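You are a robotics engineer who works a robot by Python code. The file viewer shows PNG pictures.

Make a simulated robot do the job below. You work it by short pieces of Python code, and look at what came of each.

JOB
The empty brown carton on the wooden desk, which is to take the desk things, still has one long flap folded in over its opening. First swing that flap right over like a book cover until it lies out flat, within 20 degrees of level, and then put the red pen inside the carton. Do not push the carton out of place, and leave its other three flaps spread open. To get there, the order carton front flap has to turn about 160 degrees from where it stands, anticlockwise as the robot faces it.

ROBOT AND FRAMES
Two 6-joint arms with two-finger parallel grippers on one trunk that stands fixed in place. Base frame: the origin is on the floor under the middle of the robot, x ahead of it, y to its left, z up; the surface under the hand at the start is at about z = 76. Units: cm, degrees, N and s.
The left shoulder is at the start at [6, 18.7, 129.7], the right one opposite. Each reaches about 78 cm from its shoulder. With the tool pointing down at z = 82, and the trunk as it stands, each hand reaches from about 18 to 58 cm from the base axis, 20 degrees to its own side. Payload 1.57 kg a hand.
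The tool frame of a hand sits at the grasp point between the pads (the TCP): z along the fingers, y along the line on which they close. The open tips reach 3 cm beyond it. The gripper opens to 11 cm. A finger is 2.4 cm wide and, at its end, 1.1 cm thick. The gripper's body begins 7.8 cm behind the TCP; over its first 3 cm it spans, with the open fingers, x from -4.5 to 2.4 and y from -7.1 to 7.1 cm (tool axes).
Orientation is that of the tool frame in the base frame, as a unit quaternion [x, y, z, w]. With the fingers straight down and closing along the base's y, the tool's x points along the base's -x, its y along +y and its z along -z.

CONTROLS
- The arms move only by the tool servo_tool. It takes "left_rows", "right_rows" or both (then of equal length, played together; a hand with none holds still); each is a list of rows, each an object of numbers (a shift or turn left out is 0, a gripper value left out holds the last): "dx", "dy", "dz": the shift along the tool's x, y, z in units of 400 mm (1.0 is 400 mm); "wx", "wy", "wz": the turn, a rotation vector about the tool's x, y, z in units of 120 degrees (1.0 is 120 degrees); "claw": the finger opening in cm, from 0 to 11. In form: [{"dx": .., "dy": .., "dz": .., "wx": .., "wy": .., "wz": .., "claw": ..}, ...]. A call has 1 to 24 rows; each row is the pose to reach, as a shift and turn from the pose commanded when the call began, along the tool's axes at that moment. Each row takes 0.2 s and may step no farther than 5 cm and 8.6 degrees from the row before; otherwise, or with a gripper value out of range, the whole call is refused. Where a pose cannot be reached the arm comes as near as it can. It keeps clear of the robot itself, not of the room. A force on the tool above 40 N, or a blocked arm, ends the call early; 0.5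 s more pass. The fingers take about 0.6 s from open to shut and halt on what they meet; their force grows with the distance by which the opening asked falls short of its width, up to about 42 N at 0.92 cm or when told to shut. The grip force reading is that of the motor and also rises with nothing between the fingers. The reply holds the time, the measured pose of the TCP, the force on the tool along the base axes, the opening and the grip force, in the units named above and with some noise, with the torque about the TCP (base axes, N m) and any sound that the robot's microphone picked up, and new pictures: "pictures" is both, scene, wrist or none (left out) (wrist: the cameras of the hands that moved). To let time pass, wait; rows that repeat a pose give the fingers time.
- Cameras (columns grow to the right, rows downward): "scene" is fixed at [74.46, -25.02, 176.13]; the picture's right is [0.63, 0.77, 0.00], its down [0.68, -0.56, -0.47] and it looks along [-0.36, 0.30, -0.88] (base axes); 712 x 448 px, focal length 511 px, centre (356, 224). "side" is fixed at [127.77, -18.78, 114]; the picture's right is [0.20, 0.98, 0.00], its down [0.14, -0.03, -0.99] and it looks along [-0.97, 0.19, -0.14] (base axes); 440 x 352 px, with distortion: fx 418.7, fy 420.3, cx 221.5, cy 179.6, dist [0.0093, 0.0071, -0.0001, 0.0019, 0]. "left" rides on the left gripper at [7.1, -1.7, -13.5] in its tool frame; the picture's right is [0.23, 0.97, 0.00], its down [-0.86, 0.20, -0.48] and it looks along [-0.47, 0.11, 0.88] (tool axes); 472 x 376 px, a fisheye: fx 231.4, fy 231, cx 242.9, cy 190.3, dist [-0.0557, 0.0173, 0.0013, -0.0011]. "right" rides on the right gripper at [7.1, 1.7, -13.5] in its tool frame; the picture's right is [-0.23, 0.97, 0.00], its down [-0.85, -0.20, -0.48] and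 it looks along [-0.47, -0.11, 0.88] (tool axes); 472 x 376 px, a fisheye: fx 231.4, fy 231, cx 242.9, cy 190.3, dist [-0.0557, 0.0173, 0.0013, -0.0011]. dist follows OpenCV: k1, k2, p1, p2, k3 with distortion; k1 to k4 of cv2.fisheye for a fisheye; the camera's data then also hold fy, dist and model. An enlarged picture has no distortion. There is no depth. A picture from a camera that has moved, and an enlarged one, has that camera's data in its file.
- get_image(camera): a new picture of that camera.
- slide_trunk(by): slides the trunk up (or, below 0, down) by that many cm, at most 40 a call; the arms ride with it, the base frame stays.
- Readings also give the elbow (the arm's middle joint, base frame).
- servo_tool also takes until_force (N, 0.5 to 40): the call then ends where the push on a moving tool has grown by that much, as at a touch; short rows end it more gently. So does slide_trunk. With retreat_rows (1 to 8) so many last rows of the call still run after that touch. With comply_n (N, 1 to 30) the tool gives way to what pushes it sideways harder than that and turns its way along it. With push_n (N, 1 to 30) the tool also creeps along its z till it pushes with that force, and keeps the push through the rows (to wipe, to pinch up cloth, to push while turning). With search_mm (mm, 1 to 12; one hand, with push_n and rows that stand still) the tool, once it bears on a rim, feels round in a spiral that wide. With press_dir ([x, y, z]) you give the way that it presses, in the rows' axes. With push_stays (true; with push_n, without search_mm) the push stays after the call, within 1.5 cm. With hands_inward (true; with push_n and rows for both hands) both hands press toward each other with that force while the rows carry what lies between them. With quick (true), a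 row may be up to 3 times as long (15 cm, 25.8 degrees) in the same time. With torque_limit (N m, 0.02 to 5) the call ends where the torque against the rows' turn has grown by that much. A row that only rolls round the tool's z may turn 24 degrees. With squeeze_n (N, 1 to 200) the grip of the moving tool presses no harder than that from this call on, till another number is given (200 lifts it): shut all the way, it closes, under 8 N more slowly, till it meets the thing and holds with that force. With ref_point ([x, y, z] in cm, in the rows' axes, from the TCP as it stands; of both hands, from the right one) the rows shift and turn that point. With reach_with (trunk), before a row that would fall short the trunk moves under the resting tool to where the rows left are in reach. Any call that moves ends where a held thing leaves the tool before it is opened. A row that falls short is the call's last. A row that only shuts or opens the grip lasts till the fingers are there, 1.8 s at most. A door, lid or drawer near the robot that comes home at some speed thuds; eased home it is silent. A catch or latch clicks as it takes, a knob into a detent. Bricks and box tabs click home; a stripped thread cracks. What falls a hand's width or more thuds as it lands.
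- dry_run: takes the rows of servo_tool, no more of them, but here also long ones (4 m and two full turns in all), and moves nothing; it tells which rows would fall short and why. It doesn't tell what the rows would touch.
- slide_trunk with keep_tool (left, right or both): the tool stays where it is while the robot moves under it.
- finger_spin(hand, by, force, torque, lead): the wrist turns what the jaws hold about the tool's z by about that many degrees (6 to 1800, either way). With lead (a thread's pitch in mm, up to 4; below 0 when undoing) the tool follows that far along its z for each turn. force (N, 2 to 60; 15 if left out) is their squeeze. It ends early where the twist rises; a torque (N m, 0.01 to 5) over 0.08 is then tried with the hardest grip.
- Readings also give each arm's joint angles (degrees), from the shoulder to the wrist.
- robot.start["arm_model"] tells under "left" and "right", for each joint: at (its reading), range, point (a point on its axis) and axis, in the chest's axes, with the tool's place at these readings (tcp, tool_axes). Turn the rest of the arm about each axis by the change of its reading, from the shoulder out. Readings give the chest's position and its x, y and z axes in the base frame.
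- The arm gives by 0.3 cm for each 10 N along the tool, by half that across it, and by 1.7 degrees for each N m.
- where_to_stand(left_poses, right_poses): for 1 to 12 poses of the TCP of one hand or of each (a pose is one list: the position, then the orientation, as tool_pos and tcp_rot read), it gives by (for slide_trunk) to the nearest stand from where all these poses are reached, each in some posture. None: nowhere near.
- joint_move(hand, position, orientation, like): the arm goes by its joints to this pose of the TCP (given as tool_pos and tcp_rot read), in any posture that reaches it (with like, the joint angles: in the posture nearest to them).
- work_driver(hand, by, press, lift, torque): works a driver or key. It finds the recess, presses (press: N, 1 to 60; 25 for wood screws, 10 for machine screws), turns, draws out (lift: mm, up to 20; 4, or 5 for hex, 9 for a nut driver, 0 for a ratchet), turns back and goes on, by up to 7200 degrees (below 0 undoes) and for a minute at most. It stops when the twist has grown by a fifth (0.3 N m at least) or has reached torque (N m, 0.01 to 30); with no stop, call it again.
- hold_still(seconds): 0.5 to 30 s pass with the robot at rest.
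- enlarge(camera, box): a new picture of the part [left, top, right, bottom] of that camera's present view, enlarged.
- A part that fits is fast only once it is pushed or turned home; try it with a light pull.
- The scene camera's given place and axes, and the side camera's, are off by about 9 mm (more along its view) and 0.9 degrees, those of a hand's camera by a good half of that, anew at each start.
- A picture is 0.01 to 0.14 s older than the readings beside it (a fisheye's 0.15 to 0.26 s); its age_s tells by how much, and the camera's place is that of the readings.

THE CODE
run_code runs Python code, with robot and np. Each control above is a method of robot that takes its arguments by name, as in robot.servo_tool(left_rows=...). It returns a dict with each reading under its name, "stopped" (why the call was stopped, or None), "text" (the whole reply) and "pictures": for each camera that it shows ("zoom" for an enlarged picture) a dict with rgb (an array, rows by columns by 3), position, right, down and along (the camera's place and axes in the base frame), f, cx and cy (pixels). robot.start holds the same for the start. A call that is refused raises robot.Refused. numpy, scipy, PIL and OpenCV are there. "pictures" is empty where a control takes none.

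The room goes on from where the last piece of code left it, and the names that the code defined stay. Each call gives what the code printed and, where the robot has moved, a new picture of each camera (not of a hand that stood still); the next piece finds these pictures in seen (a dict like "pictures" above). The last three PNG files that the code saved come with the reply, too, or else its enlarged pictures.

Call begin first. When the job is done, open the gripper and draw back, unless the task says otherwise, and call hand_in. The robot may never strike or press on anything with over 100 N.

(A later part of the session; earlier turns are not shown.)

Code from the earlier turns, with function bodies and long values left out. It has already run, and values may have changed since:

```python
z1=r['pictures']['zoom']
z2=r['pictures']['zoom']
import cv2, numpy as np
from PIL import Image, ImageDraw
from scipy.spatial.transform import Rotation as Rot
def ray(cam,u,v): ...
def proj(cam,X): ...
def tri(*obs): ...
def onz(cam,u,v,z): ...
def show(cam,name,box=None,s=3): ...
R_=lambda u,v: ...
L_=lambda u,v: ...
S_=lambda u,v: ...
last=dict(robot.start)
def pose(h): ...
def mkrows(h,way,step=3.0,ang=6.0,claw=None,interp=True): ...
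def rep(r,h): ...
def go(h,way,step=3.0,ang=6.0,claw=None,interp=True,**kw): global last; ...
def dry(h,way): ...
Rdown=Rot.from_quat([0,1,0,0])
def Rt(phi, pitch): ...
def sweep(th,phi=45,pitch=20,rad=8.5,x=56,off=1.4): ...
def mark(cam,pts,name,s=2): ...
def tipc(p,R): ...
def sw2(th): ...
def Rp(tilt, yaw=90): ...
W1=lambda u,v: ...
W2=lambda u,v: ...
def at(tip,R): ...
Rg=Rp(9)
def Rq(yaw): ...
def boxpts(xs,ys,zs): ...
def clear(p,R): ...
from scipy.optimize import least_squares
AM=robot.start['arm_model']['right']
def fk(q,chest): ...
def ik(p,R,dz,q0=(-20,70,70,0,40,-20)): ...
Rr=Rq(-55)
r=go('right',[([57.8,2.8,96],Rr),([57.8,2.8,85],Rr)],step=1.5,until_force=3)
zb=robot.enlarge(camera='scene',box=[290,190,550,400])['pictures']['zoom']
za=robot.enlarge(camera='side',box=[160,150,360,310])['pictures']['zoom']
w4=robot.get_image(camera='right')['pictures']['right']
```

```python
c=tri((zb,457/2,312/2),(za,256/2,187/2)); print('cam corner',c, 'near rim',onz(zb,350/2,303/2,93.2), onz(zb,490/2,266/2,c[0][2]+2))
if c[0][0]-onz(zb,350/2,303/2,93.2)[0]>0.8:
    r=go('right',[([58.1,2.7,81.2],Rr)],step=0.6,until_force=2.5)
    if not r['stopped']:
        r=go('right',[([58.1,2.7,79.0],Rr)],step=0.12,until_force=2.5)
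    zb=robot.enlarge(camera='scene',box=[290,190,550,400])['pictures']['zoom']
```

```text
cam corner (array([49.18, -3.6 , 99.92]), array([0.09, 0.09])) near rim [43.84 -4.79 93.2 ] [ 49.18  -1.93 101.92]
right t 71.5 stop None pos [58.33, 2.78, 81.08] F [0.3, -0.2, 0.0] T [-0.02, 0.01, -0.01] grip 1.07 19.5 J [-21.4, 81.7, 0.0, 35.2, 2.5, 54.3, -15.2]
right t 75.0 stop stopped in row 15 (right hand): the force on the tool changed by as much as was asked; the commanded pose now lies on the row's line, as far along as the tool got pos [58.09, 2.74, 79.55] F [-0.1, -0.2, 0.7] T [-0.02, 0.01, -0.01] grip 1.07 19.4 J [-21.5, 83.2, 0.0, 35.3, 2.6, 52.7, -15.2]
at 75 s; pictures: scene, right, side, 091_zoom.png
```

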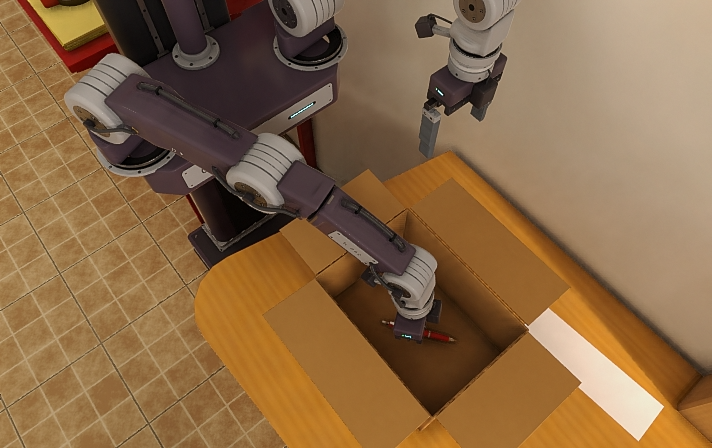

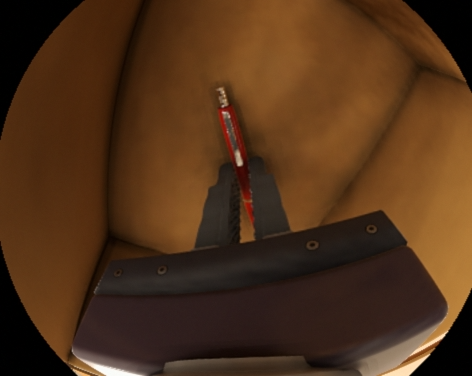

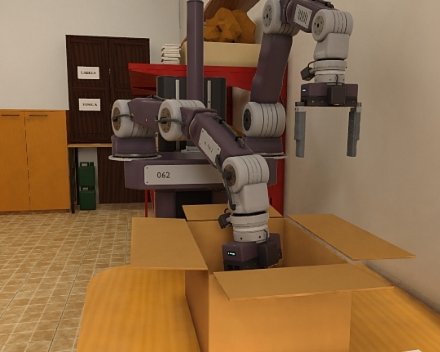

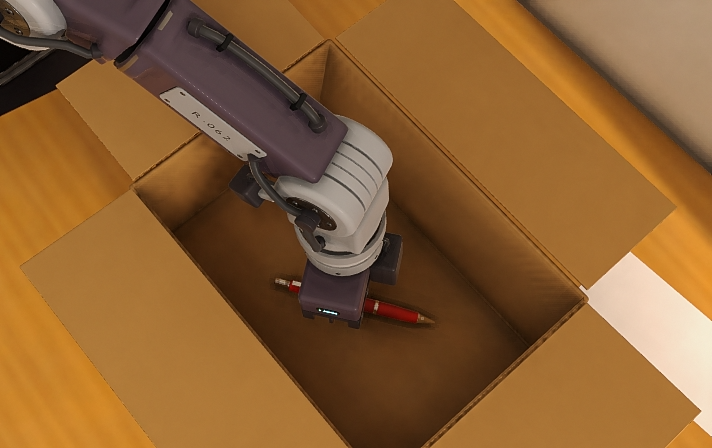

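```python
p,R=pose('right')
r=go('right',[(p+[0,0,0.1],R)])
r=robot.servo_tool(right_rows=[{'claw':c} for c in (1.5,2,2.6,3.2,3.5,3.5)]); last.update(r); rep(r,'right')
r=go('right',[([57.9,2.7,84],Rr),([57.3,2.6,95],Rr),([56,2.5,101],Rr)],step=1.5,until_force=4)
```

```text
right t 75.4 stop None pos [58.05, 2.77, 79.71] F [1.3, -0.3, 0.4] T [0.02, -0.02, 0.05] grip 1.07 19.4 J [-21.5, 83.1, 0.0, 35.3, 2.6, 52.8, -15.2]
right t 77.6 stop None pos [58.07, 2.79, 79.76] F [0.4, 0.4, 0.0] T [0.02, 0.01, 0.0] grip 3.5 0.0 J [-21.5, 83.6, 0.0, 34.0, 2.4, 53.8, -15.1]
right t 86.6 stop None pos [56.12, 2.4, 100.93] F [-0.2, -0.1, -0.8] T [-0.02, 0.07, -0.01] grip 3.5 0.1 J [-22.0, 54.0, 0.0, 47.9, 2.2, 69.2, -13.4]
at 87 s; pictures: scene, right, side
```

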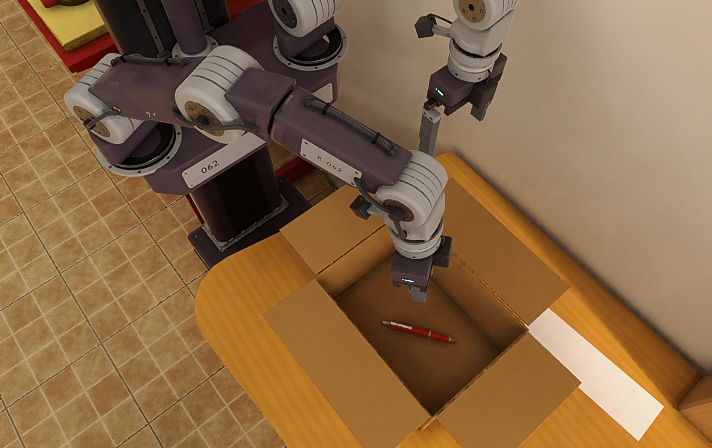

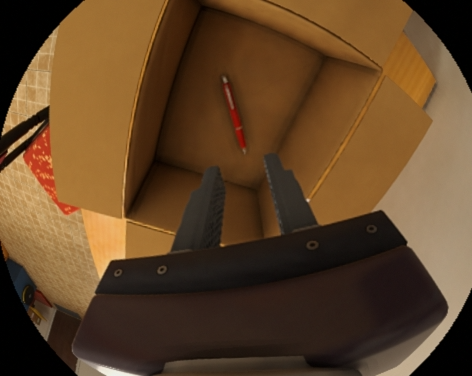

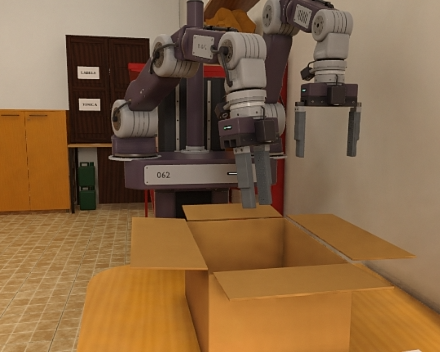

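```python
r=robot.slide_trunk(by=17); last.update(r)
r=go('right',[([44,-14,118],Rdown)],claw=11,step=2.5,ang=5)
r=robot.hold_still(seconds=5)
f1=robot.enlarge(camera='scene',box=[230,140,610,448])['pictures']['zoom']
f2=robot.enlarge(camera='side',box=[110,170,380,352])['pictures']['zoom']
f3=robot.enlarge(camera='side',box=[300,190,440,302])['pictures']['zoom']
Image.fromarray(np.vstack([f1['rgb'],(f1['rgb']//2+z1['rgb']//2)])).save('a.png')
Image.fromarray(np.hstack([f2['rgb'],z2['rgb']])).save('b.png'); show(f3,'c.png',s=1)
```

```text
right t 91.8 stop None pos [43.95, -14.03, 118.01] F [0.0, -0.2, 0.5] T [-0.01, 0.0, 0.03] grip 11.0 0.1 J [-6.5, 26.0, 0.0, 98.5, 0.7, 55.6, 6.3]
at 97 s; pictures: scene, right, left, side, a.png, b.png, c.png
```

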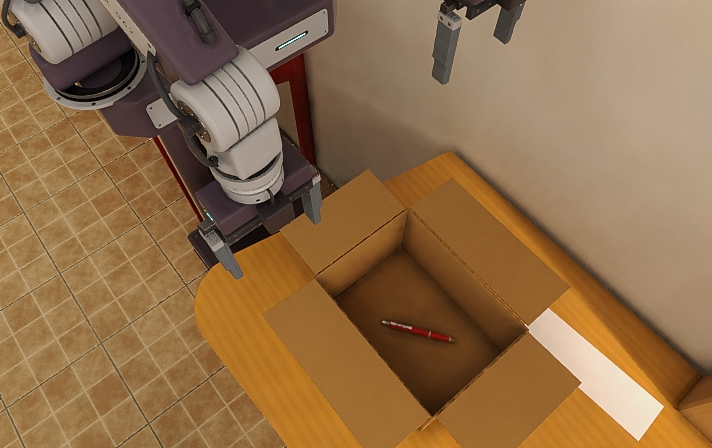

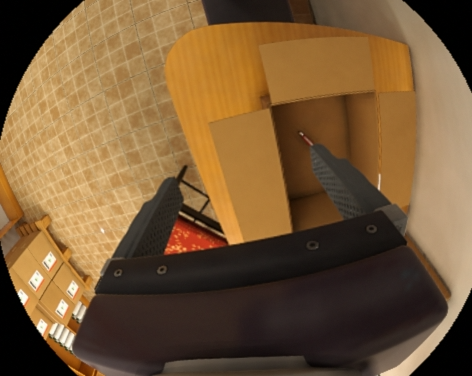

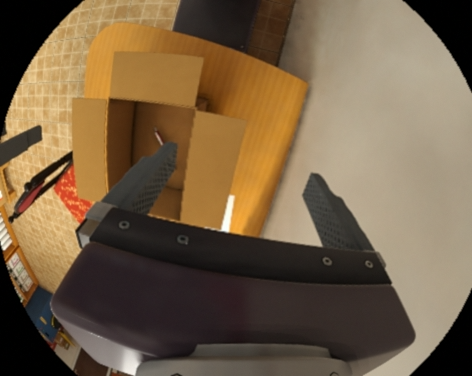

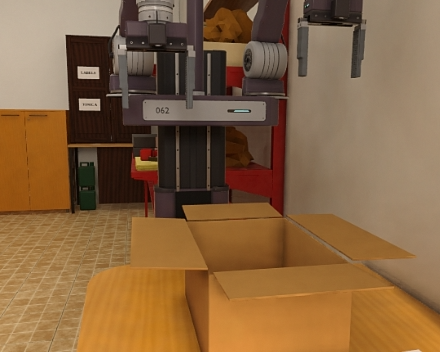

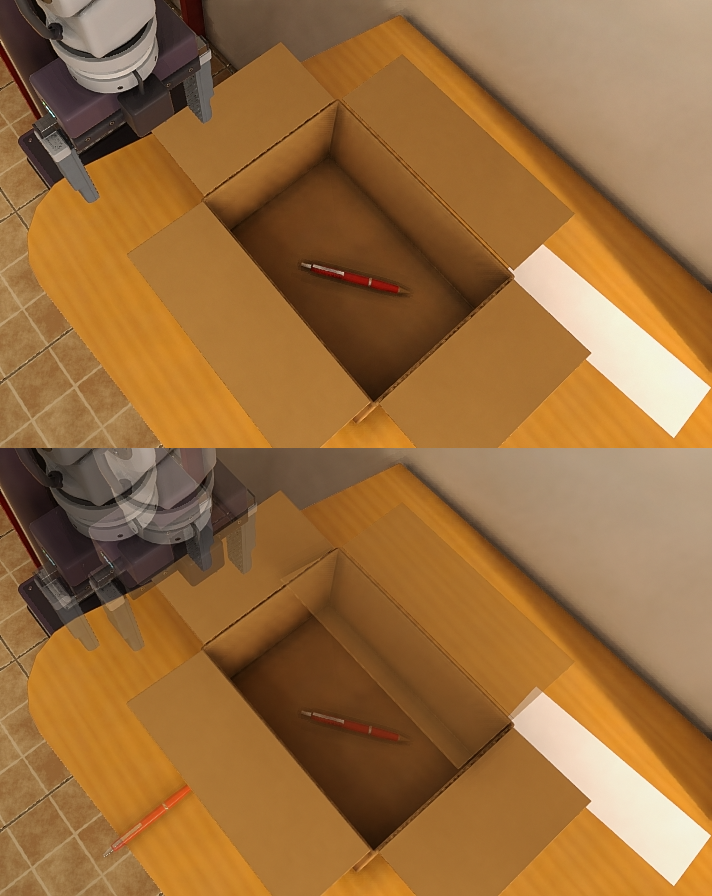

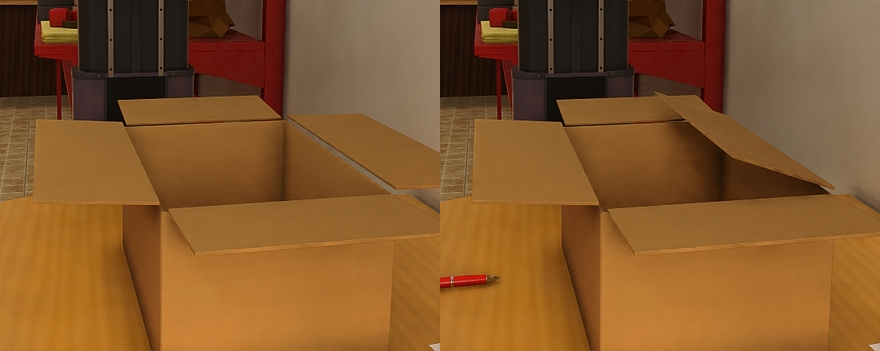

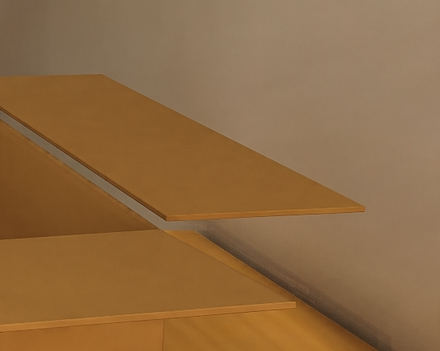

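Request:
hand_in()

```text
Handed in.
```

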